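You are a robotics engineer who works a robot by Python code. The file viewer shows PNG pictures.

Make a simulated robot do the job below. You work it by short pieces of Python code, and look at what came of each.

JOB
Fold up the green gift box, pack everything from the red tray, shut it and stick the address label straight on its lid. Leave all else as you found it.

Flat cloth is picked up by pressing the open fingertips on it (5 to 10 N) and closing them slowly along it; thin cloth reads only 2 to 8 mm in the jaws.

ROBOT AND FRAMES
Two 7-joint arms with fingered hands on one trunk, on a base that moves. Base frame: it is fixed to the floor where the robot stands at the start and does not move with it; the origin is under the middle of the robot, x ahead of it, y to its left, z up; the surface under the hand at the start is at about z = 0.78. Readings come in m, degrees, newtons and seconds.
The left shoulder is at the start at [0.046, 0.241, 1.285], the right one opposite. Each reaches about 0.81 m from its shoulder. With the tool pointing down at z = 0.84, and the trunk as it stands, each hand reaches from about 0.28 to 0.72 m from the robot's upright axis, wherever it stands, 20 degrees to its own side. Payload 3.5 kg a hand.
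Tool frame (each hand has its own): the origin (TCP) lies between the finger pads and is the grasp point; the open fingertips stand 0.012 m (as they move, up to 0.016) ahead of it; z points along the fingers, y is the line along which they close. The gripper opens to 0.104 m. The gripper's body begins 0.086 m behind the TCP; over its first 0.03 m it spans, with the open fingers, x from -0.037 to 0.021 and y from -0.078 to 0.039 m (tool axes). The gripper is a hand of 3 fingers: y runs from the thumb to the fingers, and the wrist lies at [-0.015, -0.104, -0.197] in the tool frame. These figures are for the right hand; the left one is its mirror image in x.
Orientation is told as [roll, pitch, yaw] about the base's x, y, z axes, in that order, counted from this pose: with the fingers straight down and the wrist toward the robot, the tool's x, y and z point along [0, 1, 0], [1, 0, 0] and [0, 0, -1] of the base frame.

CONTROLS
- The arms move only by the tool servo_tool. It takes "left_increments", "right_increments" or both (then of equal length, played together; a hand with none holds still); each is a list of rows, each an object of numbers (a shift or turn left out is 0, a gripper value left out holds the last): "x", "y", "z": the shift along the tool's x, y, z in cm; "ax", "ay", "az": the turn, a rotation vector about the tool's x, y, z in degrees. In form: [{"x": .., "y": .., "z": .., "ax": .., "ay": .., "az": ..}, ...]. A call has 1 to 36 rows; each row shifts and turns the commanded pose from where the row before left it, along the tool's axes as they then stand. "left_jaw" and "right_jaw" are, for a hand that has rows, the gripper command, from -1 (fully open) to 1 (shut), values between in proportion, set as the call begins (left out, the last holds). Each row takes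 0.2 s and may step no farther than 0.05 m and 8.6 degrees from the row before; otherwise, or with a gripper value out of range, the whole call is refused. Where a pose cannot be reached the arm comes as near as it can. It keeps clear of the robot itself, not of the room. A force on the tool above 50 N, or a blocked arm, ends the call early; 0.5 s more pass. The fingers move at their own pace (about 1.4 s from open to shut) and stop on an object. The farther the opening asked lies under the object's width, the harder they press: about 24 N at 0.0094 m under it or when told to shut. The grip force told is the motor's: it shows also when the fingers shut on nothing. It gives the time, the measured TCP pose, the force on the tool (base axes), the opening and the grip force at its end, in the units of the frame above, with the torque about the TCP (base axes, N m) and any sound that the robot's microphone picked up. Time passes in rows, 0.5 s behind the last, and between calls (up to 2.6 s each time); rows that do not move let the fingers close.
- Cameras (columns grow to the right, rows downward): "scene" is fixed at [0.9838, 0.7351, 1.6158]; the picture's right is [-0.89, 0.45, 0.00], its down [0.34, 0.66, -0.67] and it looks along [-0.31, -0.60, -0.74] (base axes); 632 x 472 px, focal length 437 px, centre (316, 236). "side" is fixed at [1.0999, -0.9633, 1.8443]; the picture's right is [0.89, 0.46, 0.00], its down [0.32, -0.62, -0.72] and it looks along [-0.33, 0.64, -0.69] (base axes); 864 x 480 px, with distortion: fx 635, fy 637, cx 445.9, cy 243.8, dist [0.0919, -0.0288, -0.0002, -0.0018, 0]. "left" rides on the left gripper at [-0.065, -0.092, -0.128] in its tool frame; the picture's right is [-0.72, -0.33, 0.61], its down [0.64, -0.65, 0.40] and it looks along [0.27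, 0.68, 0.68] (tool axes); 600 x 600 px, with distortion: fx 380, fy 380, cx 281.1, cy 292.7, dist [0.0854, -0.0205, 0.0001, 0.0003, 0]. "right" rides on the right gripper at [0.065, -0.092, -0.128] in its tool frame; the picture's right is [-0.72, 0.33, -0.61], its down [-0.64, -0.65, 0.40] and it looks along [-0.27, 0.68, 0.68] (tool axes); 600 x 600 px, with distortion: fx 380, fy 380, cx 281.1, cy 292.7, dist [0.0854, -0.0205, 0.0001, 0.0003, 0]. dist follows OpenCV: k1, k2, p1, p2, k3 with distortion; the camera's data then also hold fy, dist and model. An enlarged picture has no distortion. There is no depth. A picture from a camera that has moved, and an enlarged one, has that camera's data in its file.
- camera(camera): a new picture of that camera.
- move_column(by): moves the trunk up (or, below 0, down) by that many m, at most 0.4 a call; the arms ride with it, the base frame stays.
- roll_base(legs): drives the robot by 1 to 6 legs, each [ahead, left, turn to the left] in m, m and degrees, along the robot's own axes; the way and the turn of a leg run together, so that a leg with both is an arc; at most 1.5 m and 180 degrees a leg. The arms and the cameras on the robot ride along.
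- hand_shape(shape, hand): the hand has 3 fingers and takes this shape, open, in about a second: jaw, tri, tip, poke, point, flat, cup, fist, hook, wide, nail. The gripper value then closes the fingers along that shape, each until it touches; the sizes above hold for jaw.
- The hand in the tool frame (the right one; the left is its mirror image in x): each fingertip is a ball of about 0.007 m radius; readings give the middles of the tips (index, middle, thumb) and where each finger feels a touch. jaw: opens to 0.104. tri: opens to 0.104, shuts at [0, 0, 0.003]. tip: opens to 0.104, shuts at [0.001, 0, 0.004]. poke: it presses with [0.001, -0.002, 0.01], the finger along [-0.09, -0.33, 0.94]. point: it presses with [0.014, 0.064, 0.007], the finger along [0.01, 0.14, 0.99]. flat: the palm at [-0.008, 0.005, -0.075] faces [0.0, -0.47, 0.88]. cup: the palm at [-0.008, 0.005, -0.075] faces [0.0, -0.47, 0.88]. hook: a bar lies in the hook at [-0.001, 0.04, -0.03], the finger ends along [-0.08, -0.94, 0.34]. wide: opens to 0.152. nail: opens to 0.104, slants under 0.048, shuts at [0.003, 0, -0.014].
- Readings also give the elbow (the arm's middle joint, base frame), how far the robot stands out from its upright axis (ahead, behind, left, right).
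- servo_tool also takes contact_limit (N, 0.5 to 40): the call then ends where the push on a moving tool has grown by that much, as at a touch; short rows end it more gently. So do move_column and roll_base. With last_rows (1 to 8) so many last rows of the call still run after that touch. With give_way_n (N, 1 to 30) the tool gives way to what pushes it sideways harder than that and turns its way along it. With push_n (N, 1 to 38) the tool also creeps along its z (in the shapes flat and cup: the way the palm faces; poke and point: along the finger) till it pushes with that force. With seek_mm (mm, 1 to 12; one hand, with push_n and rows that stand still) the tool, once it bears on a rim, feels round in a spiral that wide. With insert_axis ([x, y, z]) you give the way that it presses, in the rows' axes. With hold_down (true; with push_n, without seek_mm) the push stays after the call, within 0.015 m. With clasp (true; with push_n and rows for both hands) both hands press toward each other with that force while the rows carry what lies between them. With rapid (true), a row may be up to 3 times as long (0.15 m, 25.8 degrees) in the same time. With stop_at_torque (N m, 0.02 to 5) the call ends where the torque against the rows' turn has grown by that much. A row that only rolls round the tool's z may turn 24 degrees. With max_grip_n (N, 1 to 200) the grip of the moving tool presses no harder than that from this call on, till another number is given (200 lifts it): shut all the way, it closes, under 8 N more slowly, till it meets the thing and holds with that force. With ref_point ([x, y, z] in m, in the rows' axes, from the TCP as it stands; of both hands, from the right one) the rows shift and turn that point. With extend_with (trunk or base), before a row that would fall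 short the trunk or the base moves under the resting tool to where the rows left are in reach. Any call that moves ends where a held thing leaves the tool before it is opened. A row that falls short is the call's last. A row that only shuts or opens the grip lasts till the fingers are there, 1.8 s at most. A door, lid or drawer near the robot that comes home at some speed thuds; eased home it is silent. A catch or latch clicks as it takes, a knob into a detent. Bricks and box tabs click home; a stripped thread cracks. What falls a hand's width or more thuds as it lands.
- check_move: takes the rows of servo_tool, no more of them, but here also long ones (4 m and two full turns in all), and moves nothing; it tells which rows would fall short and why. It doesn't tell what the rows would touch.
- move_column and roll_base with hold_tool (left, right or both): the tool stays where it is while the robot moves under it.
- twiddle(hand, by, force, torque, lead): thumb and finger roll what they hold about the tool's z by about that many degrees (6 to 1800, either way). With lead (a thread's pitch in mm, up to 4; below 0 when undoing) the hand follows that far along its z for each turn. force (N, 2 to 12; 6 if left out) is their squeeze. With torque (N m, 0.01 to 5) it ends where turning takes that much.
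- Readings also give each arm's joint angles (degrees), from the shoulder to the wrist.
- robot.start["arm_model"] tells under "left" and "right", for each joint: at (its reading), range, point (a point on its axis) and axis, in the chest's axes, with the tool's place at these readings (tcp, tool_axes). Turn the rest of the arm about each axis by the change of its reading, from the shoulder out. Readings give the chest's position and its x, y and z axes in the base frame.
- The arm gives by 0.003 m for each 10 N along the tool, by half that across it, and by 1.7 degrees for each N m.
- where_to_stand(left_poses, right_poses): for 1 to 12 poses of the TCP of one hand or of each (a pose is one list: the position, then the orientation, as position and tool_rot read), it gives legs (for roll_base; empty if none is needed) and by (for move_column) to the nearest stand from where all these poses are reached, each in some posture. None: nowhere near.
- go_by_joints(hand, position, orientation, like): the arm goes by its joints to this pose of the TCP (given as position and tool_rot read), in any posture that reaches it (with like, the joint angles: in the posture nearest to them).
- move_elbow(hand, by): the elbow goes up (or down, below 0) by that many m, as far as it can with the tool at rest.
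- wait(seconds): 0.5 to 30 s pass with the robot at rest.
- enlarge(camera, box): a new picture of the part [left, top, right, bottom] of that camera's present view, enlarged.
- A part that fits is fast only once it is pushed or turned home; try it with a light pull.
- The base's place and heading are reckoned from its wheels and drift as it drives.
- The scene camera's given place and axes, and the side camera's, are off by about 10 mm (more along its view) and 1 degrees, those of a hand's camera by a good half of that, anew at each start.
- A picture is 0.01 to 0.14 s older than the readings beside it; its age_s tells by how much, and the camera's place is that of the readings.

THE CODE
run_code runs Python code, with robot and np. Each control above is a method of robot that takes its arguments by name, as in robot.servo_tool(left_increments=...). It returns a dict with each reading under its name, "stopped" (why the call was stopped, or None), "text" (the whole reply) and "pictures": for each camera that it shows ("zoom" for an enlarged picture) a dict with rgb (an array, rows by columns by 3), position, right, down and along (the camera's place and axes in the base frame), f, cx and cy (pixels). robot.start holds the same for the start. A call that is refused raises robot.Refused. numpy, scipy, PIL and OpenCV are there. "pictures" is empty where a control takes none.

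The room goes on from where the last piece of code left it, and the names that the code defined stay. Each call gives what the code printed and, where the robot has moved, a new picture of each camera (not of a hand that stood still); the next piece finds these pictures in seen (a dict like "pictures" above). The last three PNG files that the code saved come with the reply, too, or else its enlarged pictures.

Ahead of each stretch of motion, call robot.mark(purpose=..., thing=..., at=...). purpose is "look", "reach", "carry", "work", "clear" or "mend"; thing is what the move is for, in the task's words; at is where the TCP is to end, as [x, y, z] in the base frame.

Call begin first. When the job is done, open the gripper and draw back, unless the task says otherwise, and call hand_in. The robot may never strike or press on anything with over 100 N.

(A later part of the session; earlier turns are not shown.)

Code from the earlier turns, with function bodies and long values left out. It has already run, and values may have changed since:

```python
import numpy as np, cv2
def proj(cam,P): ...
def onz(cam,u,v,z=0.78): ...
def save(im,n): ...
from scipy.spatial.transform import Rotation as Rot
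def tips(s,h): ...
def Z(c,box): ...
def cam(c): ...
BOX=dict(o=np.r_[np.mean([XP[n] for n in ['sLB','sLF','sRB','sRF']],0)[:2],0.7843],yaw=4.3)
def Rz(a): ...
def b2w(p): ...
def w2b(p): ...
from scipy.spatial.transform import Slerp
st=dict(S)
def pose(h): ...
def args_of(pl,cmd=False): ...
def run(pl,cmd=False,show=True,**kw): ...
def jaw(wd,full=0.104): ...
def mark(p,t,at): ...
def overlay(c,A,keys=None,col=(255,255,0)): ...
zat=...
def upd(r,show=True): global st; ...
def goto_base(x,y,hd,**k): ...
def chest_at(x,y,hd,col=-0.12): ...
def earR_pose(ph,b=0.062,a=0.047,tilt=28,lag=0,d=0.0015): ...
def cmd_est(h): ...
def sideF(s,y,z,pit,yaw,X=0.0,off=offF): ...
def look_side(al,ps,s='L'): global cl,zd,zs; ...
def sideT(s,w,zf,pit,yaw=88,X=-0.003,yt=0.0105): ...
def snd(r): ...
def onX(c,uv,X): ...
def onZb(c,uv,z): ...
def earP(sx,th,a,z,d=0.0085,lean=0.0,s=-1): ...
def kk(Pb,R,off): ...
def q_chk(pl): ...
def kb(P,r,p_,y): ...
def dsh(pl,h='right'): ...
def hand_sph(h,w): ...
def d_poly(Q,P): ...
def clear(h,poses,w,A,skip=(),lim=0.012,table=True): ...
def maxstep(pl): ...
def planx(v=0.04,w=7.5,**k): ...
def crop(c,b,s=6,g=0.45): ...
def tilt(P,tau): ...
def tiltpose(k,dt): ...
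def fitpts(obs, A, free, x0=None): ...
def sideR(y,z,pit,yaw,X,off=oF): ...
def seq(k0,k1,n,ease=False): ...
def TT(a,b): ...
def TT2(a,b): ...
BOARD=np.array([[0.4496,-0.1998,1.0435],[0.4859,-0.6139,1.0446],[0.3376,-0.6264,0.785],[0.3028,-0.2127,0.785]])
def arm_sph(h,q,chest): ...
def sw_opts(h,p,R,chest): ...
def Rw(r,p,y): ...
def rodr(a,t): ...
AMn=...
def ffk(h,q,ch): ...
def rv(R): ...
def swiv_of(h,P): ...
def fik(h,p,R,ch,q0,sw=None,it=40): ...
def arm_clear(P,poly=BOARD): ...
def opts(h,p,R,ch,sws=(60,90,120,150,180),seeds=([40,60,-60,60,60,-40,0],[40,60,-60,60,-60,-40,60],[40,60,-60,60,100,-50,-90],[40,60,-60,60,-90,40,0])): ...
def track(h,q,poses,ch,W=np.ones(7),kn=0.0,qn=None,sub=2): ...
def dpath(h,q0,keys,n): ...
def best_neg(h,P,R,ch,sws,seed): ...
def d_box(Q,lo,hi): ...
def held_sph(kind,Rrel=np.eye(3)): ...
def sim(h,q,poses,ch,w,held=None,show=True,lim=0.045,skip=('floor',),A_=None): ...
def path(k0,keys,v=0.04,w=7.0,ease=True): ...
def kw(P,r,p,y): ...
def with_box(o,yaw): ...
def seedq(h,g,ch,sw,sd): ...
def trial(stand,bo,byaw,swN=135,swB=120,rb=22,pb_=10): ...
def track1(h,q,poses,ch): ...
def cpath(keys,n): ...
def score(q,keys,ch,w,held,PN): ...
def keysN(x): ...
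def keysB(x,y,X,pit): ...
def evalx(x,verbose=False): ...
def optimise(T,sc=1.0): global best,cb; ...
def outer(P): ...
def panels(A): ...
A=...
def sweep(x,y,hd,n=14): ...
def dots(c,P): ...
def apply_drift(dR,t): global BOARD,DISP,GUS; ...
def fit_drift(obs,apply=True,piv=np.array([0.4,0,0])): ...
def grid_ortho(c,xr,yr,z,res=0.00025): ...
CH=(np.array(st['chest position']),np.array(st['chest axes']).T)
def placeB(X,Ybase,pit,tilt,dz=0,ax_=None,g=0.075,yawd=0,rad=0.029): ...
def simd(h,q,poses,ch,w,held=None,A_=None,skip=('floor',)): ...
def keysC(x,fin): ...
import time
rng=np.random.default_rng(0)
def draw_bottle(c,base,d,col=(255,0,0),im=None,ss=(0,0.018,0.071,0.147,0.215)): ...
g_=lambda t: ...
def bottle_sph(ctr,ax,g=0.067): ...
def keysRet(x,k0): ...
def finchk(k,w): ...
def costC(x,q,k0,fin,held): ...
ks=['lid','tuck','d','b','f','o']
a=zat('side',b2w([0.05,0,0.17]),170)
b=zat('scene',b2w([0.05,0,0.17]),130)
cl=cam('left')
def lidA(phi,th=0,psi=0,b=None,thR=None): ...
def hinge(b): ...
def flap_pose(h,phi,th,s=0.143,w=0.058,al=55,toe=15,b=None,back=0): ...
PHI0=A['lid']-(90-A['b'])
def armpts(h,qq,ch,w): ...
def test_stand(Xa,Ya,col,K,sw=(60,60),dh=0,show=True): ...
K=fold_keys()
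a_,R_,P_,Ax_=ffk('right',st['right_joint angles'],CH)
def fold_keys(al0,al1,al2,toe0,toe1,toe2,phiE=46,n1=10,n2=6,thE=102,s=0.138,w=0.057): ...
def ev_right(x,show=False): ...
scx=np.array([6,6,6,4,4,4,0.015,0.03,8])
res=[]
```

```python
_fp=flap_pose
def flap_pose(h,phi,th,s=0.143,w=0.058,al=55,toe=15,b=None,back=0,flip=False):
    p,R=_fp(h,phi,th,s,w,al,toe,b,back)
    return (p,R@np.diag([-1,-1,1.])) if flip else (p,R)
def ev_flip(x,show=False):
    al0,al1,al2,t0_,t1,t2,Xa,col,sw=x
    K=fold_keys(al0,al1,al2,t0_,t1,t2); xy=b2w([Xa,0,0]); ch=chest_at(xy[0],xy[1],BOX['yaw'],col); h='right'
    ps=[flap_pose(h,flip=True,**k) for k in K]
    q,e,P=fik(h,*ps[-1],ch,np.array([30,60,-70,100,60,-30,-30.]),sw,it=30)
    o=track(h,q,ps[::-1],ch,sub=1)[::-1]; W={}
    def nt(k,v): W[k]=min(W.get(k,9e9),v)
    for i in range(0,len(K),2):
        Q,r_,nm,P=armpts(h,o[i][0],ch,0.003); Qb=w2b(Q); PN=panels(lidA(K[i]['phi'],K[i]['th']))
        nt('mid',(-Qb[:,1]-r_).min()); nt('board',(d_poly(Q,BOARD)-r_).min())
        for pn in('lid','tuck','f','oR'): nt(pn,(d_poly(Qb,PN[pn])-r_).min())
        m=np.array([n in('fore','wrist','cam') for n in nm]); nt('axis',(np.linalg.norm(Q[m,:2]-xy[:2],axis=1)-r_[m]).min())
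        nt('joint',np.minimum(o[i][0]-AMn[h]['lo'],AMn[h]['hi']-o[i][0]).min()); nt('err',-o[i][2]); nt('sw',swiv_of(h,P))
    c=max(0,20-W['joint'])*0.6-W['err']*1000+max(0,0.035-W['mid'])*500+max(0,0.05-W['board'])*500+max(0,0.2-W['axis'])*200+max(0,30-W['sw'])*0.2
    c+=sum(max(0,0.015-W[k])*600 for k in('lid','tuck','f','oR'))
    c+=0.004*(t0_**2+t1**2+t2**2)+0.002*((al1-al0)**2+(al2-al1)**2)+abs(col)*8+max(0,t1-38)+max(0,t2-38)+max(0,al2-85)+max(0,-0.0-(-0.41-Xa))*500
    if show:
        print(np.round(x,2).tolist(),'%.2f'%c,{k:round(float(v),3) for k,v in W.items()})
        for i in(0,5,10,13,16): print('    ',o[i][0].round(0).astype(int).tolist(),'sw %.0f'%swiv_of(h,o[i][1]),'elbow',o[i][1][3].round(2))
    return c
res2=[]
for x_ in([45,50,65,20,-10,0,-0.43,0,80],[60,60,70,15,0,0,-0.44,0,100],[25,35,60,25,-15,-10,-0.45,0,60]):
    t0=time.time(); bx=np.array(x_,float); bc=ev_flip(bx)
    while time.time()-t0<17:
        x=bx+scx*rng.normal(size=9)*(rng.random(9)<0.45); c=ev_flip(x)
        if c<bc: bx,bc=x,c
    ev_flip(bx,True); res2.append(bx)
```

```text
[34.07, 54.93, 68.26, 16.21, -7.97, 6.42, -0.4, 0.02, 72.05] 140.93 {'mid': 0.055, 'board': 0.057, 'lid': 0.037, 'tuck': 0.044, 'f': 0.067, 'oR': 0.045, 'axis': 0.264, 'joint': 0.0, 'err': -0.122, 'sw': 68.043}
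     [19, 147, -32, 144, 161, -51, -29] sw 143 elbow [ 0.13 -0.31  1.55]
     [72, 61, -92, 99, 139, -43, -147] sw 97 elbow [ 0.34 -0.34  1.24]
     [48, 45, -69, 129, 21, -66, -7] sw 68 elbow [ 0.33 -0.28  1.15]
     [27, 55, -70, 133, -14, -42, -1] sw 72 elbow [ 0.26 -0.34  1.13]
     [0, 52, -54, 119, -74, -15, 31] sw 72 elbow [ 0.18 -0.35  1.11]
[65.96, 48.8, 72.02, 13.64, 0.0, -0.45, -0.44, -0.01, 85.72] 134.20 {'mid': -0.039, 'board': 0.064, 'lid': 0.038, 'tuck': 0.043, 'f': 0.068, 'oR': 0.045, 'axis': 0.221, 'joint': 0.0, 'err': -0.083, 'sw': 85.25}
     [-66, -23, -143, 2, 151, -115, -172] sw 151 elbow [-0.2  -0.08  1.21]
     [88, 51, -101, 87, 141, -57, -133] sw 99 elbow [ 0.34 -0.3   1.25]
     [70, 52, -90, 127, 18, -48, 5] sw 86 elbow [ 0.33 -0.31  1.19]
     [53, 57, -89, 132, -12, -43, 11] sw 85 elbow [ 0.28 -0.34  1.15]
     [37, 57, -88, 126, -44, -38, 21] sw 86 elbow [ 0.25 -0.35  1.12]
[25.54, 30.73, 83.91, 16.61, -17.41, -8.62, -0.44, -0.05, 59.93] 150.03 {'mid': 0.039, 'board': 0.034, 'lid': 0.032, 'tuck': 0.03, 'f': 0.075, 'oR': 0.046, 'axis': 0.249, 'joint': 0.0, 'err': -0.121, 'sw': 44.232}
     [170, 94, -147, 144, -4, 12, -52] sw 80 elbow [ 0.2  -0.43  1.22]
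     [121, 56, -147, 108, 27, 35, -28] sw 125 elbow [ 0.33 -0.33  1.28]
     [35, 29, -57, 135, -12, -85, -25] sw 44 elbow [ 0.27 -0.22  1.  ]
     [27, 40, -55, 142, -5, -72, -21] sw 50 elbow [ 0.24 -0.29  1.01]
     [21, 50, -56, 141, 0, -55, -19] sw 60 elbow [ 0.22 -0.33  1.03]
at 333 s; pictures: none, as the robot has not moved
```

```python
_fk=fold_keys
def fold_keys(al0,al1,al2,toe0,toe1,toe2,phiE=43,**k): return _fk(al0,al1,al2,toe0,toe1,toe2,phiE=phiE,**k)
res3=[]
for x_,m in(([45,54,80,-8,30,24,-0.52,0.0,62],[1,1,1,1,1,1,1,0,1]),([30,35,65,-10,36,33,-0.53,0.0,62],[1,1,1,1,1,1,1,0,1]),([45,54,80,-8,30,24,-0.52,0.06,62],[1]*9)):
    t0=time.time(); bx=np.array(x_,float); bc=ev_right(bx)
    while time.time()-t0<18:
        x=bx+scx*np.array(m)*rng.normal(size=9)*(rng.random(9)<0.45)*0.7; c=ev_right(x)
        if c<bc: bx,bc=x,c
    ev_right(bx,True); res3.append(bx)
```

```text
[49.21, 47.12, 77.18, -5.89, 28.07, 16.99, -0.54, 0.0, 53.69] 7.40 {'mid': 0.035, 'board': 0.07, 'lid': 0.043, 'tuck': 0.03, 'f': 0.073, 'oR': 0.042, 'axis': 0.25, 'joint': 19.047, 'err': -0.0, 'sw': 27.154}
     [56, 32, -43, 64, 73, -47, 28] sw 54 elbow [ 0.24 -0.25  1.14]
     [36, 33, -40, 105, 13, -68, 107] sw 48 elbow [ 0.18 -0.27  1.08]
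     [34, 9, -40, 101, -15, -96, 140] sw 27 elbow [ 0.17 -0.15  1.04]
     [26, 13, -45, 108, -23, -93, 146] sw 28 elbow [ 0.13 -0.18  1.02]
     [19, 16, -50, 106, -33, -88, 153] sw 28 elbow [ 0.1  -0.2   1.01]
[44.04, 48.69, 79.1, -7.24, 27.08, 17.12, -0.56, 0.0, 52.68] 6.58 {'mid': 0.036, 'board': 0.061, 'lid': 0.043, 'tuck': 0.027, 'f': 0.073, 'oR': 0.042, 'axis': 0.267, 'joint': 19.79, 'err': -0.0, 'sw': 28.749}
     [58, 29, -43, 55, 82, -44, 20] sw 53 elbow [ 0.23 -0.24  1.14]
     [39, 32, -42, 101, 11, -64, 109] sw 50 elbow [ 0.17 -0.27  1.08]
     [39, 8, -40, 95, -13, -95, 141] sw 29 elbow [ 0.16 -0.15  1.05]
     [30, 12, -45, 103, -19, -93, 145] sw 30 elbow [ 0.13 -0.18  1.03]
     [23, 15, -50, 103, -29, -88, 152] sw 30 elbow [ 0.1  -0.2   1.01]
[48.19, 44.87, 81.59, -8.13, 26.6, 17.92, -0.52, 0.01, 63.31] 8.43 {'mid': 0.034, 'board': 0.067, 'lid': 0.043, 'tuck': 0.024, 'f': 0.074, 'oR': 0.042, 'axis': 0.25, 'joint': 19.093, 'err': -0.0, 'sw': 28.631}
     [55, 38, -51, 72, 75, -39, 35] sw 63 elbow [ 0.25 -0.28  1.15]
     [34, 36, -44, 109, 8, -66, 114] sw 52 elbow [ 0.19 -0.28  1.09]
     [32, 10, -44, 103, -19, -96, 144] sw 29 elbow [ 0.17 -0.16  1.04]
     [25, 14, -47, 109, -23, -94, 147] sw 29 elbow [ 0.14 -0.19  1.02]
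     [19, 17, -51, 109, -29, -91, 152] sw 29 elbow [ 0.11 -0.2   1.02]
at 333 s; pictures: none, as the robot has not moved
```

```python
cs=cam('scene'); print('furniture legs on floor',[onz(cs,*uv,z=0.0).round(2) for uv in((580,155),(520,100),(465,435))])
XA=-0.545; xy=b2w([XA,0,0]); chL=chest_at(xy[0],xy[1],BOX['yaw'],0); print(xy)
k0=pose('right'); q0=st['right_joint angles']
trav=kw([0.385,0.085,0.985],25,0,30)
ps=path(k0,[(k0[0]+np.array([0,0,0.05]),k0[1]),trav],v=0.025,w=5)
qT=sim('right',q0,ps,CH,0.064)
FP=dict(al0=46,al1=48,al2=78,toe0=-6,toe1=28,toe2=18)
K=fold_keys(**FP)
def approach(h,q,ch,show=True):
    a_,R_=ffk(h,q,ch)[:2]; sg=1 if h=='left' else -1
    g=flap_pose(h,**K[0]); pre=flap_pose(h,back=0.04,**K[0])
    via=(b2w([0.04,sg*0.235,0.275]),pre[1])
    via=(via[0],Slerp([0,1],Rot.from_matrix([R_,pre[1]]))(0.85).as_matrix())
    ps=path((a_,R_),[via,pre],v=0.035,w=6)
    q1=sim(h,q,ps,ch,0.04,show=show); q2=sim(h,q1,seq(pre,g,3),ch,0.04,show=show)
    o=track(h,q2,[flap_pose(h,**k) for k in K],ch)
    for i in(0,5,10,13,16): print('    ',o[i][0].round(0).astype(int).tolist(),'sw %.0f'%swiv_of(h,o[i][1]),'e %.4f'%o[i][2])
    return ps
pr=approach('right',qT,chL); pl_=approach('left',st['left_joint angles'],chL)
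```

```text
furniture legs on floor [array([-1.37, -0.44,  0.  ]), array([-1.5 , -1.05,  0.  ]), array([0.28, 0.5 , 0.  ])]
[-0.11912781  0.05427234  0.7843    ]
  n 8 q [76, 47, -98, 127, 23, -76, 126] sw 90 | board 31@0upper, f 7@0thP, oR 39@0palm, iR 34@0palm, joint 17@7q4
  n 9 q [79, 41, -86, 59, 117, -31, 17] sw 90 | board 92@8fore, dR 23@7idx, joint 17@0q4
  n 3 q [77, 38, -89, 59, 115, -26, 19] sw 92 | board 76@2fore, dR 19@2mid, joint 48@0q5
     [77, 38, -89, 59, 115, -26, 19] sw 92 e 0.0000
     [76, 46, -95, 103, 19, -55, 146] sw 92 e 0.0000
     [64, 25, -78, 99, 16, -94, 172] sw 70 e 0.0058
     [51, 26, -74, 106, 1, -97, 172] sw 62 e 0.0014
     [40, 26, -74, 105, -15, -96, 172] sw 56 e 0.0015
  n 14 q [57, 30, -33, 59, 75, -54, 20] sw 45 | board 538@0idxP, dL 21@12idx, joint 8@0q4
  n 3 q [54, 28, -35, 59, 73, -50, 22] sw 45 | board 597@2th, dL 19@2idx, joint 51@2q2
     [54, 28, -35, 59, 73, -50, 22] sw 45 e 0.0000
     [32, 26, -30, 103, 10, -67, 97] sw 38 e 0.0000
     [31, 2, -31, 99, -22, -92, 131] sw 16 e 0.0000
     [21, 6, -36, 106, -28, -88, 136] sw 17 e 0.0000
     [14, 9, -40, 105, -37, -81, 144] sw 17 e 0.0000
at 333 s; pictures: none, as the robot has not moved
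```

```python
def try_trav(P,rpy,show=False):
    trav=kw(P,*rpy); ps=path(k0,[(k0[0]+np.array([0,0,0.05]),k0[1]),trav],v=0.025,w=5)
    o=track('right',q0,ps,CH,sub=1); qT=o[-1][0]
    a_,R_=ffk('right',qT,chL)[:2]; pre=flap_pose('right',back=0.04,**K[0])
    via=(b2w([0.04,-0.235,0.275]),Slerp([0,1],Rot.from_matrix([R_,pre[1]]))(0.85).as_matrix())
    p2=path((a_,R_),[via,pre],v=0.035,w=6); o2=track('right',qT,p2,chL,sub=1)
    return swiv_of('right',o[-1][1]),swiv_of('right',o2[-1][1]),len(ps),len(p2),qT.round(0).astype(int).tolist(),max(e for *_,e in o+o2)
for P in([0.385,0.085,0.985],[0.36,0.14,0.97],[0.34,0.05,0.96]):
    for rpy in((25,0,30),(24,5,15),(45,0,56),(45,-25,56),(20,-30,56),(0,0,56),(50,-20,20),(20,-35,20)):
        print(P,rpy,try_trav(P,rpy))
```

```text
[0.385, 0.085, 0.985] (25, 0, 30) (np.float64(90.00972773820907), np.float64(91.77020854546241), 8, 9, [76, 47, -98, 127, 23, -76, 126], np.float64(6.504998056793511e-10))
[0.385, 0.085, 0.985] (24, 5, 15) (np.float64(85.32144190113056), np.float64(86.95354401921605), 8, 10, [74, 42, -93, 124, 30, -89, 136], np.float64(9.627781939111062e-11))
[0.385, 0.085, 0.985] (45, 0, 56) (np.float64(100.72214172600721), np.float64(140.8837894464951), 12, 9, [76, 62, -104, 116, 21, -20, 115], np.float64(0.08011970529518607))
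[0.385, 0.085, 0.985] (45, -25, 56) (np.float64(98.48261127906171), np.float64(133.14355405647302), 14, 9, [57, 63, -95, 117, -49, -28, 155], np.float64(5.6673713033388507e-11))
[0.385, 0.085, 0.985] (20, -30, 56) (np.float64(100.40295383157151), np.float64(140.88241438596273), 13, 9, [74, 53, -114, 128, -23, -63, 123], np.float64(0.051501810812951014))
[0.385, 0.085, 0.985] (0, 0, 56) (np.float64(96.48289995292184), np.float64(89.35500876361418), 12, 10, [88, 40, -105, 121, 38, -75, 93], np.float64(2.9755824217944245e-11))
[0.385, 0.085, 0.985] (50, -20, 20) (np.float64(90.14318023482744), np.float64(140.88134955136647), 10, 9, [61, 47, -107, 126, -30, -82, 154], np.float64(0.038266968519159))
[0.385, 0.085, 0.985] (20, -35, 20) (np.float64(90.19404779287383), np.float64(140.87989105787588), 11, 12, [72, 26, -114, 121, -9, -115, 135], np.float64(0.07997610580610226))
[0.36, 0.14, 0.97] (25, 0, 30) (np.float64(87.68229955075672), np.float64(91.62473606516816), 7, 10, [75, 35, -97, 115, 24, -76, 127], np.float64(4.664961430124107e-10))
[0.36, 0.14, 0.97] (24, 5, 15) (np.float64(82.97876787687649), np.float64(86.87852143145237), 7, 10, [73, 30, -92, 112, 30, -88, 136], np.float64(1.175089637759231e-10))
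[0.36, 0.14, 0.97] (45, 0, 56) (np.float64(96.98402633328318), np.float64(140.88371964097118), 12, 10, [74, 50, -102, 108, 19, -23, 118], np.float64(0.07769780955488442))
[0.36, 0.14, 0.97] (45, -25, 56) (np.float64(92.94550116409293), np.float64(133.3625961550369), 14, 10, [59, 51, -96, 109, -42, -30, 150], np.float64(2.9653682280725656e-11))
[0.36, 0.14, 0.97] (20, -30, 56) (np.float64(97.40177750965655), np.float64(140.88304783507715), 13, 10, [74, 40, -112, 118, -19, -65, 124], np.float64(0.04393144604383948))
[0.36, 0.14, 0.97] (0, 0, 56) (np.float64(95.80986102548304), np.float64(88.9460835114559), 12, 10, [86, 29, -104, 108, 39, -74, 93], np.float64(3.9957079520172816e-11))
[0.36, 0.14, 0.97] (50, -20, 20) (np.float64(85.6358014314358), np.float64(140.88206082303535), 10, 10, [61, 36, -105, 116, -26, -82, 153], np.float64(0.03628974860545878))
[0.36, 0.14, 0.97] (20, -35, 20) (np.float64(89.17786793912828), np.float64(140.87927956028815), 11, 12, [71, 16, -112, 107, -5, -112, 135], np.float64(0.07873476455723508))
[0.34, 0.05, 0.96] (25, 0, 30) (np.float64(87.4268636711145), np.float64(92.74579415954757), 8, 11, [70, 45, -102, 133, 14, -84, 133], np.float64(2.4026761521246435e-10))
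[0.34, 0.05, 0.96] (24, 5, 15) (np.float64(82.23224948174881), np.float64(88.1663184231507), 8, 11, [68, 39, -97, 131, 22, -96, 144], np.float64(1.216282199401165e-10))
[0.34, 0.05, 0.96] (45, 0, 56) (np.float64(98.76054690665445), np.float64(140.88370233721247), 12, 11, [66, 63, -101, 124, 2, -27, 126], np.float64(0.08773179690232952))
[0.34, 0.05, 0.96] (45, -25, 56) (np.float64(101.62368442258564), np.float64(134.72654219348607), 14, 11, [54, 62, -103, 122, -55, -38, 156], np.float64(9.108061643821451e-11))
[0.34, 0.05, 0.96] (20, -30, 56) (np.float64(98.75173001969794), np.float64(140.88332517440017), 13, 11, [69, 49, -120, 132, -32, -75, 125], np.float64(0.03740845142721254))
[0.34, 0.05, 0.96] (0, 0, 56) (np.float64(94.75581970568912), np.float64(90.7237046407553), 12, 11, [84, 37, -108, 128, 31, -83, 102], np.float64(3.471224630898857e-11))
[0.34, 0.05, 0.96] (50, -20, 20) (np.float64(84.55389189760196), np.float64(140.8824018113945), 10, 11, [55, 43, -112, 128, -38, -91, 155], np.float64(0.029562255954030375))
[0.34, 0.05, 0.96] (20, -35, 20) (np.float64(76.1776398695174), np.float64(99.0125654924891), 11, 12, [59, 23, -112, 122, -20, -115, 130], np.float64(0.05258101286911661))
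at 333 s; pictures: none, as the robot has not moved
```

```python
trav=kw([0.385,0.088,0.975],24,3,22)
ps=path(k0,[(k0[0]+np.array([0,0,0.055]),k0[1]),trav],v=0.022,w=5)
qT=sim('right',q0,ps,CH,0.064)
mark('clear','ROSAT bottle',trav[0])
r=run({'right':ps})
sweep(xy[0],xy[1],BOX['yaw'])
a=zat('side',b2w([0,0,0.04]),80); save(a['rgb'],'a.png')
```

```text
n 8 q [74, 43, -96, 124, 26, -82, 132] sw 88 | board 30@0upper, f 7@0thP, oR 38@0palm, iR 33@0palm, joint 20@7q4
t 335.2 stopped: None
  left [0.0352, 0.147, 0.9585] box [-0.3728  0.0527  0.1742] [0.2, -0.1, 1.4] F [-0.5, -0.6, -0.3] w 0.0341 g 0.1 q [18.7, 65.9, -39.6, 137.6, 55.0, -55.6, 3.8]
  right [0.3864, 0.0895, 0.9748] box [-0.0459 -0.088   0.1905] [24.0, 3.4, 22.1] F [-0.2, -0.1, 0.4] w 0.0638 g 0.1 q [75.0, 43.3, -96.6, 122.7, 26.9, -80.8, 131.5]
   right joints allow a turn about the tool's z of [70.0, -360.0]
left end tcp [[0.16 0.3  0.96]] []
right end tcp [[0.4  0.03 0.97]] []
axis path [[-0.04, -0.17], [-0.08, -0.1], [-0.1, -0.02], [-0.12, 0.02]]
at 335 s; pictures: scene, right, side, a.png
```

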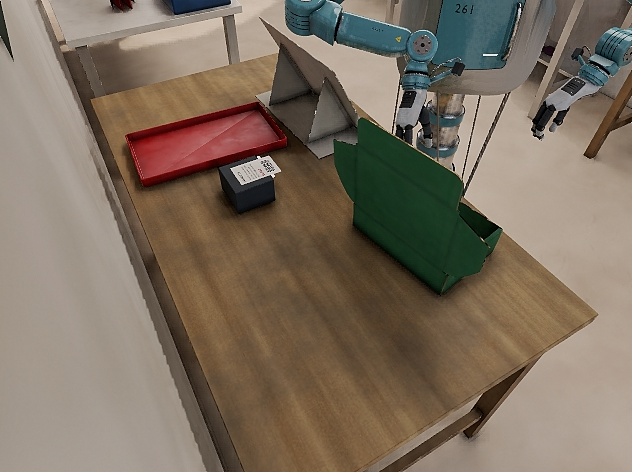

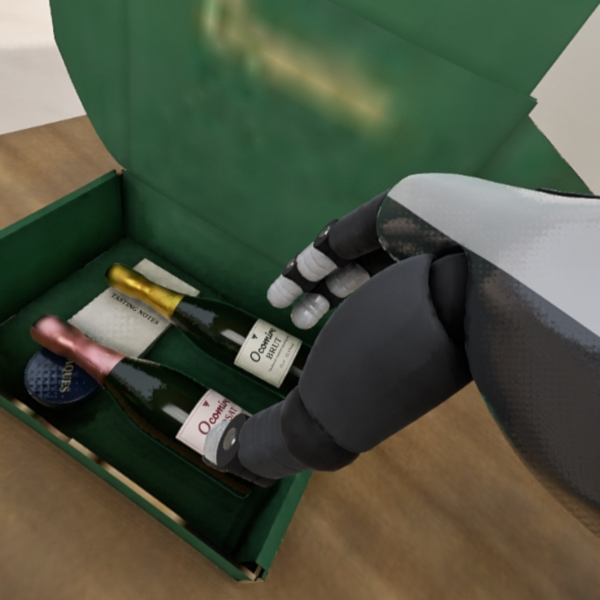

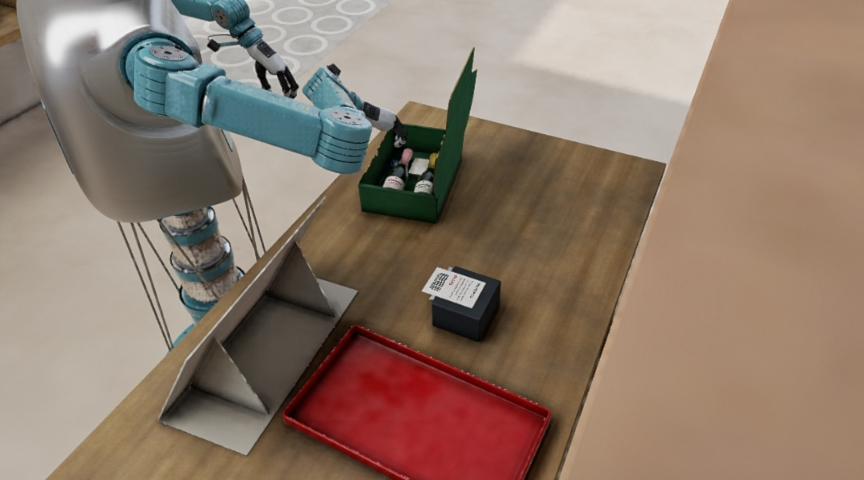

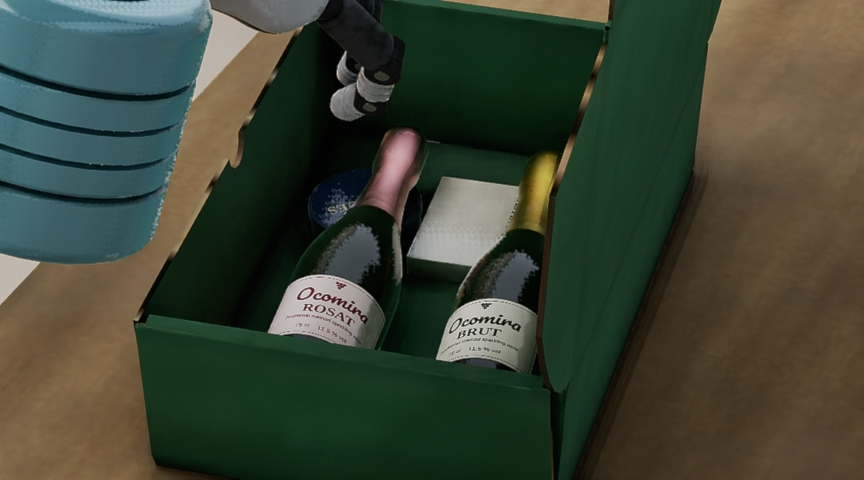

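```python
mark('reach','lid of the green gift box',[0.37,0.03,0.975])
r=goto_base(xy[0],xy[1],BOX['yaw'])
print(st['robot x, y, heading'])
CH=(np.array(st['chest position']),np.array(st['chest axes']).T)
TL,TR=tips(st,'left'),tips(st,'right')
s1=zat('side',TR[0],45); s2=zat('side',TL[0],45); c1=zat('scene',TL[0],35); c2=zat('scene',TR[0],35)
def tile(ims):
    h=min(i.shape[0] for i in ims); return np.hstack([i[:h] for i in ims])
save(tile([dots(s1,TR),dots(s2,TL)]),'a.png'); save(tile([dots(c2,TR),dots(c1,TL)]),'b.png')
cr=cam('right'); cl=cam('left'); save(tile([overlay(cl,A,keys=ks),overlay(cr,A,keys=ks)]),'c.png')
```

```text
t 337.9 stopped: None
  left [0.147, 0.3126, 0.9588] box [-0.2243  0.1864  0.1745] [0.3, 0.1, -41.7] F [-0.7, -0.1, 0.4] w 0.0341 g 0.1 q [18.8, 65.9, -39.6, 137.6, 55.0, -55.6, 3.8]
  right [0.3647, 0.0317, 0.9755] box [-0.081  -0.1388  0.1912] [23.9, 3.5, -21.0] F [-0.8, 0.4, 0.4] w 0.0638 g 0.0 q [75.0, 43.2, -96.6, 122.6, 27.0, -80.8, 131.5]
[-0.1189, 0.0531, 13.4]
at 338 s; pictures: scene, right, left, side, a.png, b.png, c.png
```

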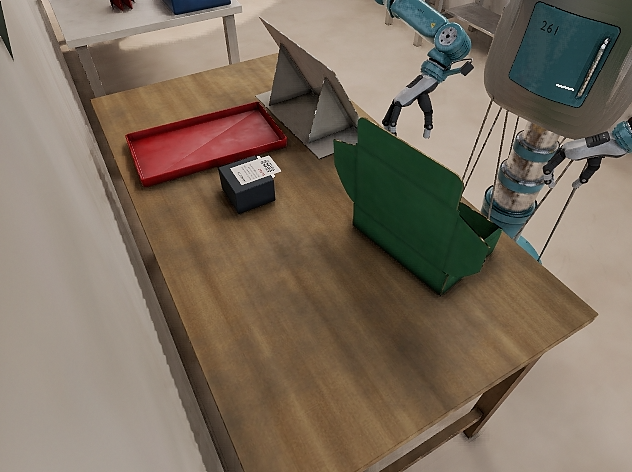

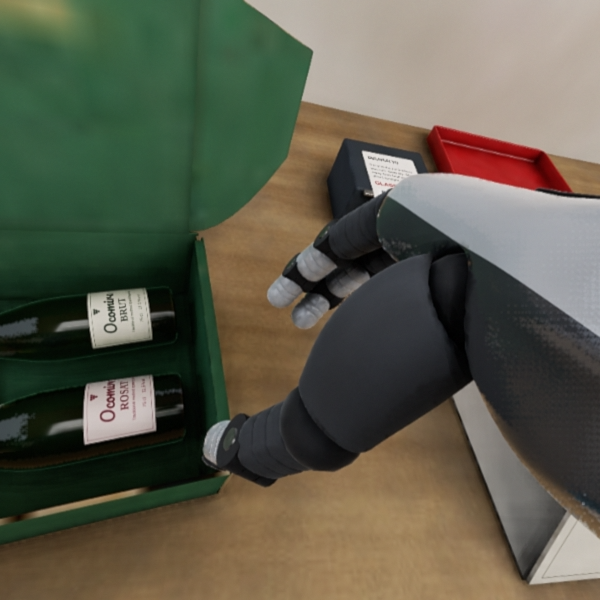

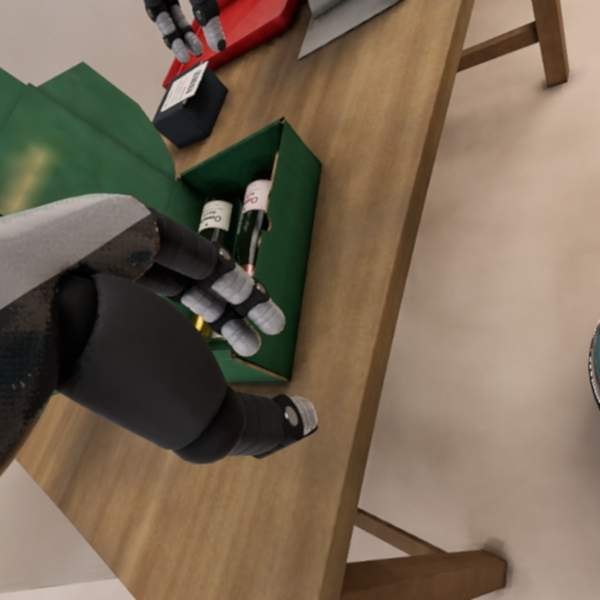

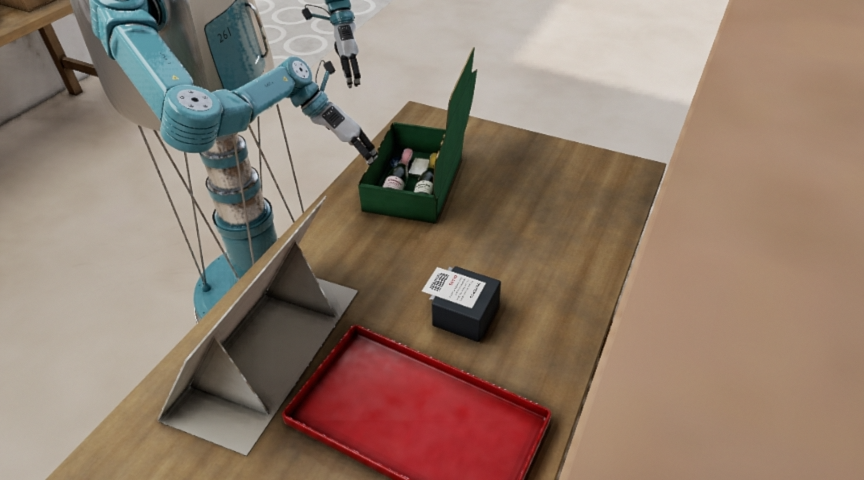

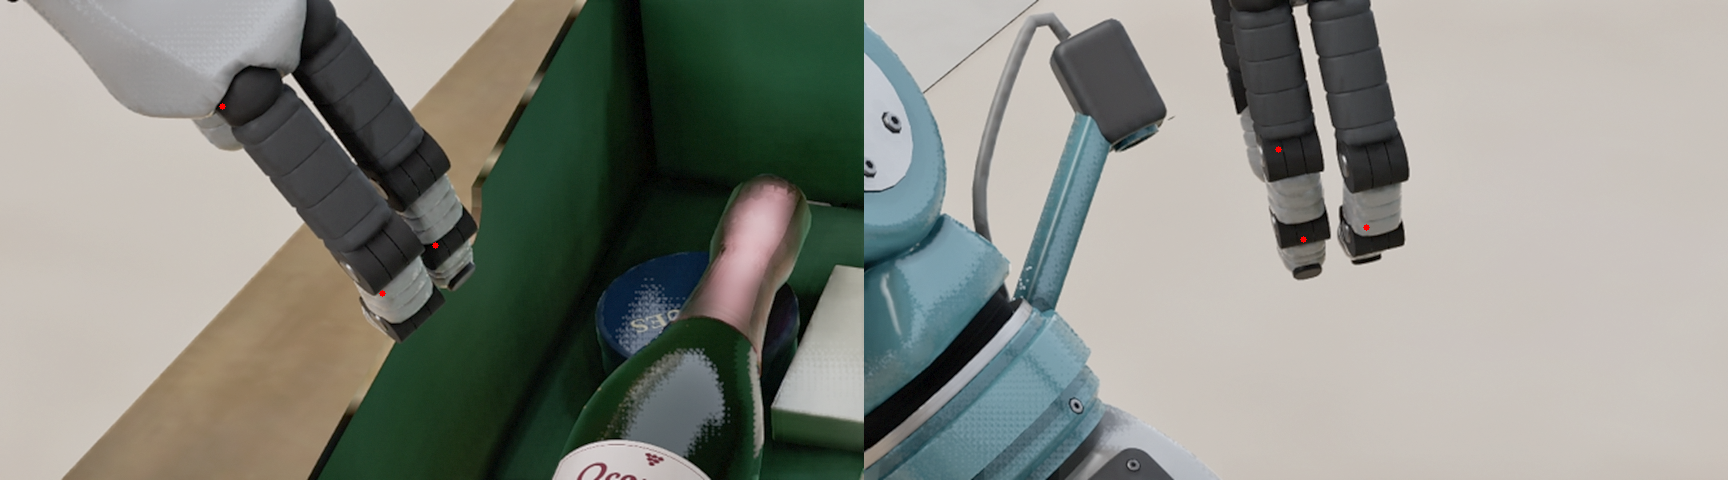

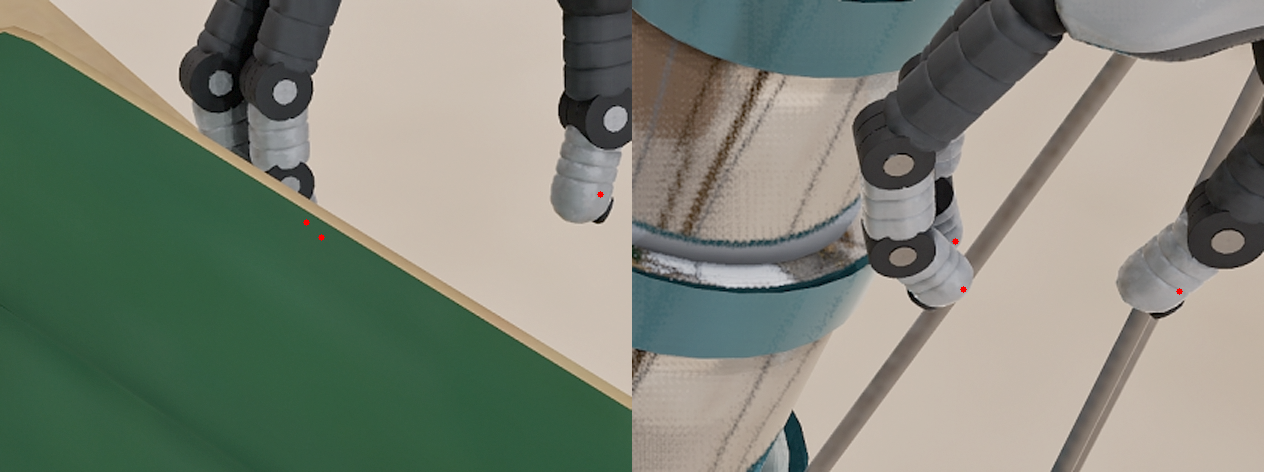

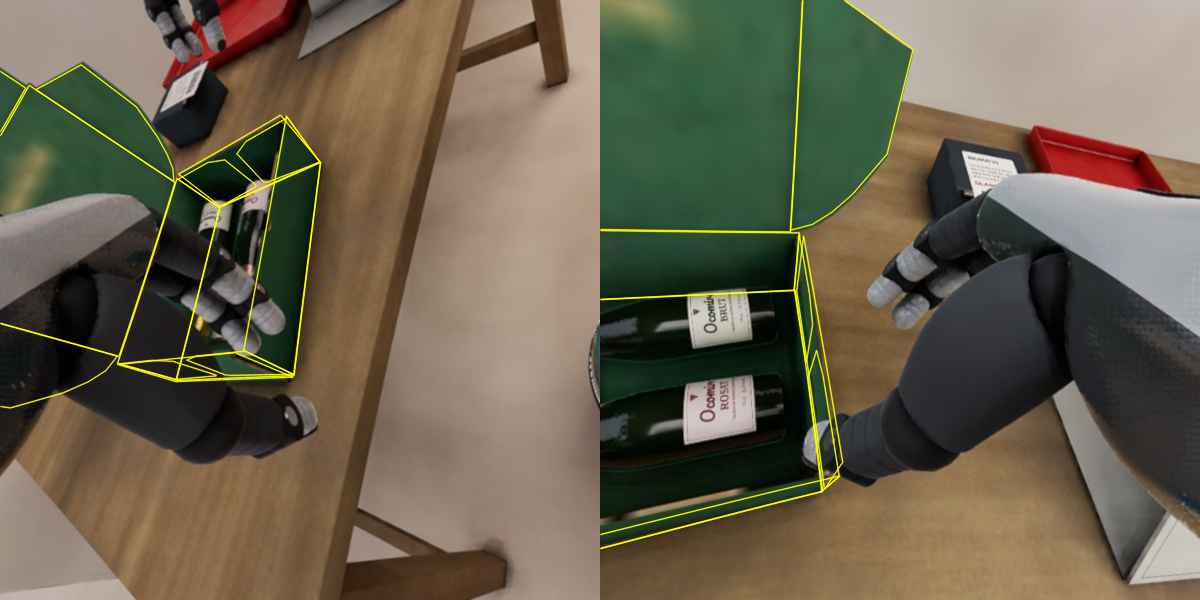

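```python
PN=panels(A)
feat=[('right',PN['dR'][5]),('right',PN['dR'][4]),('right',PN['b'][1]),('left',PN['dR'][5]),('left',PN['f'][0]),('left',PN['f'][3]),('left',PN['f'][1]),('left',PN['lid'][1])]
ZZ=[];ims=[]
for c,P in feat:
    c0=cr if c=='right' else cl; m=proj(c0,b2w(P)[None])[0]; m=np.clip(m,30,570)
    z=Z(c,[m[0]-30,m[1]-30,m[0]+30,m[1]+30]); ZZ.append(z)
    im=dots(z,b2w(P)[None]); ims.append(cv2.resize(im,(300,300),interpolation=cv2.INTER_AREA)); print(c,P.round(3),(proj(z,b2w(P)[None])[0]/2).round(0))
save(np.vstack([np.hstack(ims[:4]),np.hstack(ims[4:])]),'a.png')
```

```text
right [ 0.118 -0.205  0.236] [152. 149.]
right [ 0.112 -0.205  0.163] [153. 152.]
right [ 0.104 -0.14   0.08 ] [154. 152.]
left [ 0.118 -0.205  0.236] [153. 150.]
left [-0.098 -0.14   0.   ] [155. 151.]
left [-0.098  0.14   0.   ] [152. 152.]
left [-0.103 -0.14   0.08 ] [155. 152.]
left [ 0.122 -0.132  0.268] [143. 154.]
at 338 s; pictures: a.png
```

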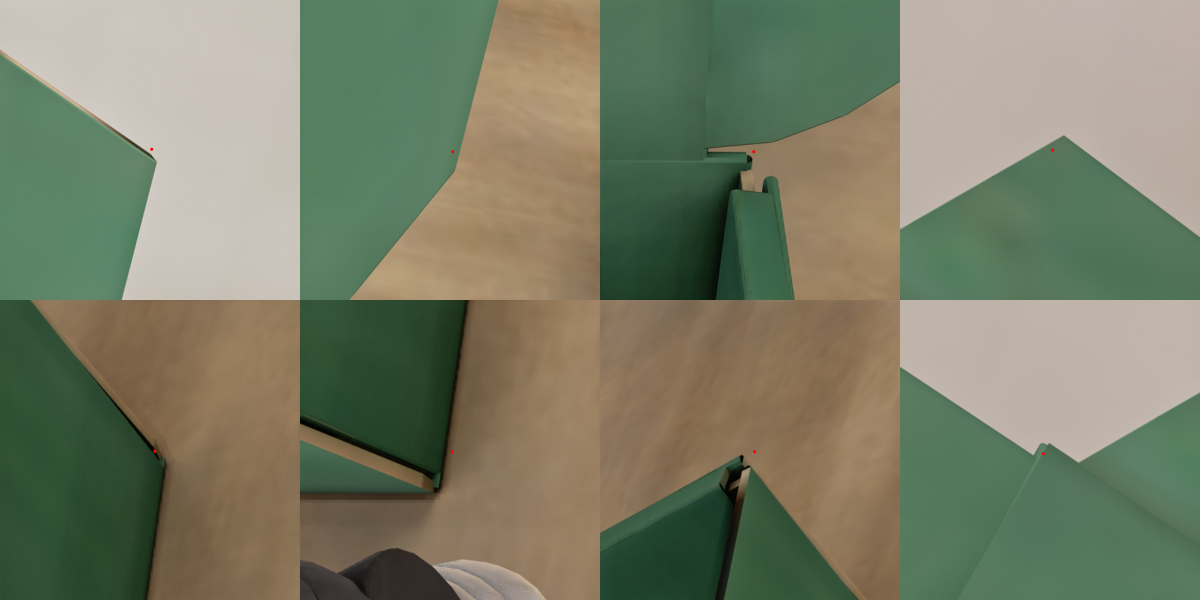

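```python
uvs=[(156,159),(155,172),(148,157),(164,136),(163,160),(139,178),(147,167),(146,144)]
kis=[('dR',5),('dR',4),('b',1),('dR',5),('f',0),('f',3),('f',1),('lid',1)]
o_,y_=BOX['o'].copy(),BOX['yaw']
A2=fitpts([(z,np.array(uv)*2.0,k,i) for z,uv,(k,i) in zip(ZZ,uvs,kis)],A,['x','y','yaw','lid','f'])
o2,y2=BOX['o'].copy(),BOX['yaw']; BOX['o']=o_; BOX['yaw']=y_
print(o2-o_,y2-y_)
```

```text
{'x': np.float64(-0.8), 'y': np.float64(3.0), 'yaw': np.float64(-1.1), 'lid': np.float64(0.0), 'f': np.float64(88.6)} res mm [ 0.4  1.3 -0.1 -0.3  0.2  0.9 -0.5  0.9 -0.5  0.5  0.1 -0.5  0.2  0.4  0.8 -0. ]
[-0.00078556  0.00298499  0.        ] -1.050791183790711
at 338 s; pictures: none, as the robot has not moved
```

```python
dR=Rz(y2-y_); apply_drift(dR,o2-dR@o_); A['lid']=-0.3; A['f']=87.5
print(BOX)
s1=zat('side',TR[0],45); s2=zat('side',TL[0],45); c1=zat('scene',TL[0],35); c2=zat('scene',TR[0],35)
save(np.vstack([cv2.resize(tile([dots(s1,TR),dots(s2,TL)]),(1264,351)),tile([dots(c2,TR),dots(c1,TL)])]),'a.png')
PHI0=A['lid']-(90-A['b']); K=fold_keys(**FP)
qR=np.array(st['right_joint angles']); pR=pose('right'); print('elbow now',st['right_elbow'],swiv_of('right',ffk('right',qR,CH)[2]))
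for sw in(70,60,50):
    q=qR
    for s_ in np.linspace(88,sw,5): q,e,P=fik('right',*ffk('right',qR,CH)[:2],CH,q,s_)
    print(sw,q.round(0),P[3].round(3),e); approach('right',q,CH)
approach('left',st['left_joint angles'],CH);
```

```text
{'o': array([0.40893028, 0.18897444, 0.7843    ]), 'yaw': np.float64(12.935089282490033)}
elbow now [0.2469, -0.2961, 1.2094] 88.46087086049256
70 [ 54.  42. -72. 123.  21. -88. 116.] [ 0.21  -0.298  1.14 ] 7.430269174545913e-05
  n 9 q [66, 40, -62, 63, 93, -39, 25] sw 71 | board 84@8fore, dR 23@8th, joint 20@1q4
  n 3 q [64, 37, -64, 62, 90, -35, 28] sw 72 | board 67@2fore, dR 19@1idx, joint 60@2q2
     [64, 37, -64, 62, 90, -35, 28] sw 72 e 0.0000
     [48, 40, -58, 104, 14, -63, 122] sw 64 e 0.0000
     [45, 16, -54, 98, -3, -98, 154] sw 44 e 0.0000
     [38, 20, -59, 105, -11, -97, 160] sw 45 e 0.0000
     [33, 22, -66, 104, -21, -94, 166] sw 46 e 0.0000
60 [ 44.  38. -61. 123.  17. -90. 108.] [ 0.188 -0.29   1.105] 9.941650357829125e-05
  n 9 q [61, 36, -49, 63, 84, -45, 25] sw 60 | board 79@8fore, dR 23@8th, joint 20@1q4
  n 3 q [58, 34, -50, 62, 81, -41, 27] sw 60 | board 63@2fore, dR 19@1idx, joint 57@2q2
     [58, 34, -50, 62, 81, -41, 27] sw 60 e 0.0000
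     [39, 34, -44, 104, 12, -65, 111] sw 52 e 0.0000
     [38, 9, -43, 98, -12, -96, 144] sw 31 e 0.0000
     [29, 14, -48, 105, -20, -94, 149] sw 32 e 0.0000
     [23, 16, -54, 104, -30, -89, 156] sw 32 e 0.0000
50 [ 35.  34. -50. 123.  12. -93.  99.] [ 0.165 -0.276  1.074] 0.00011855501019614058
  n 9 q [56, 32, -37, 63, 76, -50, 24] sw 49 | board 75@8fore, dR 23@8th, joint 20@1q4
  n 3 q [54, 30, -38, 62, 73, -47, 25] sw 49 | board 61@2fore, dR 19@1idx, joint 53@2q2
     [54, 30, -38, 62, 73, -47, 25] sw 49 e 0.0000
     [32, 27, -33, 104, 9, -67, 101] sw 39 e 0.0000
     [32, 2, -34, 98, -21, -93, 134] sw 18 e 0.0000
     [22, 6, -38, 105, -28, -89, 139] sw 18 e 0.0000
     [15, 10, -43, 104, -37, -83, 147] sw 18 e 0.0000
  n 14 q [57, 31, -33, 58, 77, -53, 18] sw 46 | board 531@0idxP, dL 22@12idx, joint 8@0q4
  n 3 q [54, 28, -35, 59, 75, -49, 19] sw 46 | board 596@2th, dL 19@2mid, joint 51@2q2
     [54, 28, -35, 59, 75, -49, 19] sw 46 e 0.0000
     [31, 27, -30, 103, 11, -66, 97] sw 39 e 0.0000
     [30, 3, -31, 99, -21, -92, 131] sw 16 e 0.0000
     [20, 7, -35, 107, -27, -87, 135] sw 17 e 0.0000
     [13, 10, -39, 106, -36, -80, 143] sw 17 e 0.0000
at 338 s; pictures: a.png
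```

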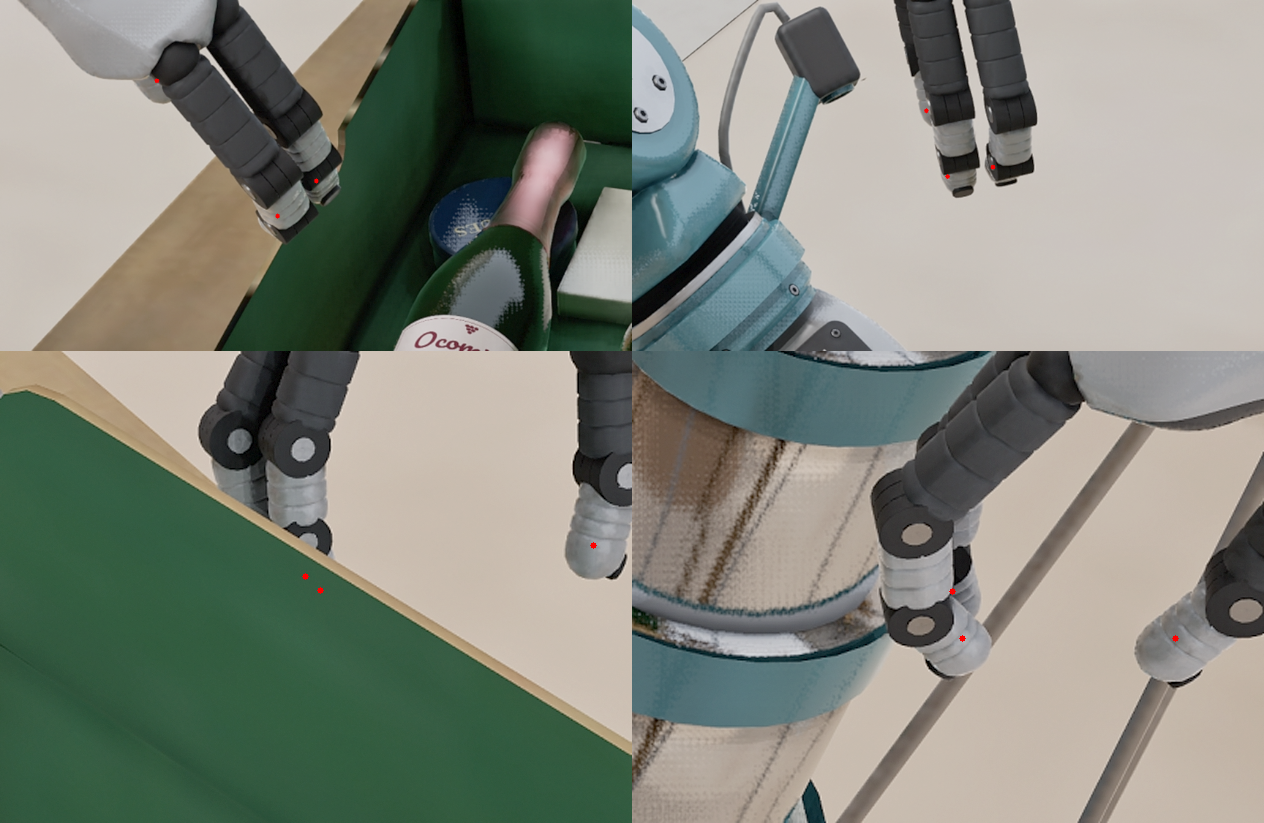

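```python
mark('reach','dust flaps of the lid',pose('right')[0])
r=upd(robot.move_elbow(hand='right',by=-0.10)); print(st['right_elbow'])
def appr_keys(h):
    sg=1 if h=='left' else -1; pre=flap_pose(h,back=0.04,**K[0]); R_=pose(h)[1]
    return [(b2w([0.04,sg*0.235,0.275]),Slerp([0,1],Rot.from_matrix([R_,pre[1]]))(0.85).as_matrix()),pre]
pl=planx(v=0.04,w=6,left=appr_keys('left'),right=appr_keys('right'))
full={h:pl[h]+[flap_pose(h,**k) for k in K] for h in pl}
print({h:len(full[h]) for h in full})
print(robot.check_move(**args_of(full))['text'][:900])
```

```text
t 339.2 stopped: None
  left [0.1469, 0.3125, 0.9589] box [-0.2277  0.179   0.1746] [0.2, 0.1, -41.7] F [0.1, 1.2, -0.4] w 0.0341 g 0.0 q [18.8, 66.0, -39.6, 137.7, 55.1, -55.6, 3.9]
  right [0.3648, 0.0313, 0.9756] box [-0.0783 -0.1438  0.1913] [23.8, 3.7, -20.9] F [0.1, -0.2, 0.2] w 0.0638 g 0.1 q [46.4, 39.4, -63.5, 122.7, 17.9, -89.8, 109.9]
[0.1935, -0.2967, 1.1122]
{'left': 31, 'right': 31}
every row is in reach
left fingertips at the last pose, as now bent (base frame): [[0.353, 0.333, 0.927], [0.344, 0.33, 0.913], [0.349, 0.282, 0.934]]
right fingertips at the last pose, as now bent (base frame): [[0.428, 0.025, 0.923], [0.418, 0.024, 0.91], [0.392, 0.092, 0.936]]
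at 339 s; pictures: scene, side
```

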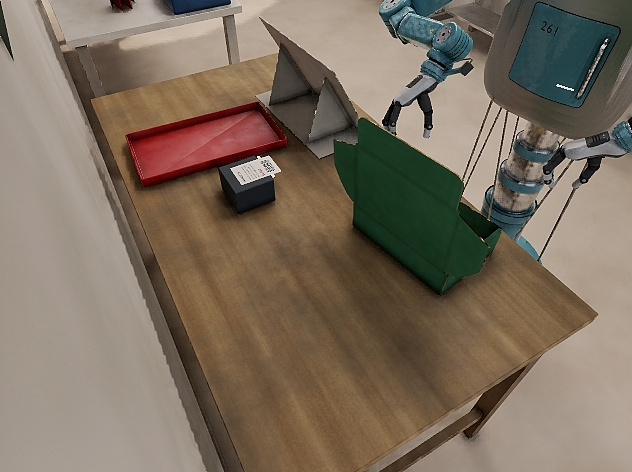

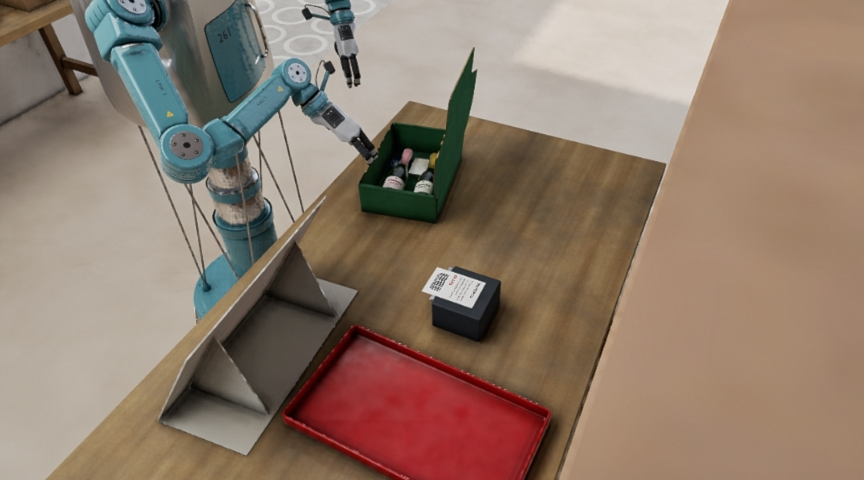

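```python
for h in pl: sim(h,st[h+'_joint angles'],pl[h],CH,0.045)
mark('reach','dust flaps of the lid',flap_pose('right',**K[0])[0])
r=run(pl,left_jaw=jaw(0.036),right_jaw=jaw(0.036))
cr=cam('right'); cl=cam('left')
Pp={h:flap_pose(h,**K[0]) for h in pl}
def pp(h): return (Pp[h][0]+0.0035*Pp[h][1][:,2])[None]
ims=[]
for c,h in((cl,'left'),(cr,'right')):
    c2_=dict(c); c2_['rgb']=overlay(c,A,keys=['lid','tuck','d']); ims.append(dots(c2_,pp(h)))
save(tile(ims),'a.png')
b=zat('scene',b2w([0.11,0,0.22]),120); b2=dict(b); b2['rgb']=overlay(b,A,keys=['lid','tuck','d']); save(dots(b2,np.vstack([tips(st,'left'),tips(st,'right')])),'b.png')
```

```text
n 14 q [57, 31, -33, 58, 77, -53, 18] sw 46 | board 528@0idxP, dL 23@12idx, joint 8@0q4
  n 14 q [62, 37, -51, 63, 86, -43, 25] sw 62 | board 80@13fore, dR 25@12idx, joint 20@1q4
t 342.4 stopped: None
  left [0.4727, 0.4296, 1.0345] box [0.116  0.2202 0.2502] [-43.9, 0.6, 16.8] F [0.0, 0.2, 0.1] w 0.0341 g 0.1 q [56.3, 31.2, -32.3, 58.5, 77.1, -53.9, 17.4]
  right [0.5738, 0.0022, 1.0342] box [ 0.1189 -0.2189  0.2499] [44.1, 0.3, 8.5] F [-0.2, 0.4, -0.2] w 0.0351 g 0.0 q [60.8, 36.3, -49.4, 62.4, 84.5, -44.0, 25.2]
   left joints allow a turn about the tool's z of [30.0, -80.0]
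   right joints allow a turn about the tool's z of [80.0, -40.0]
at 342 s; pictures: scene, right, left, side, a.png, b.png
```

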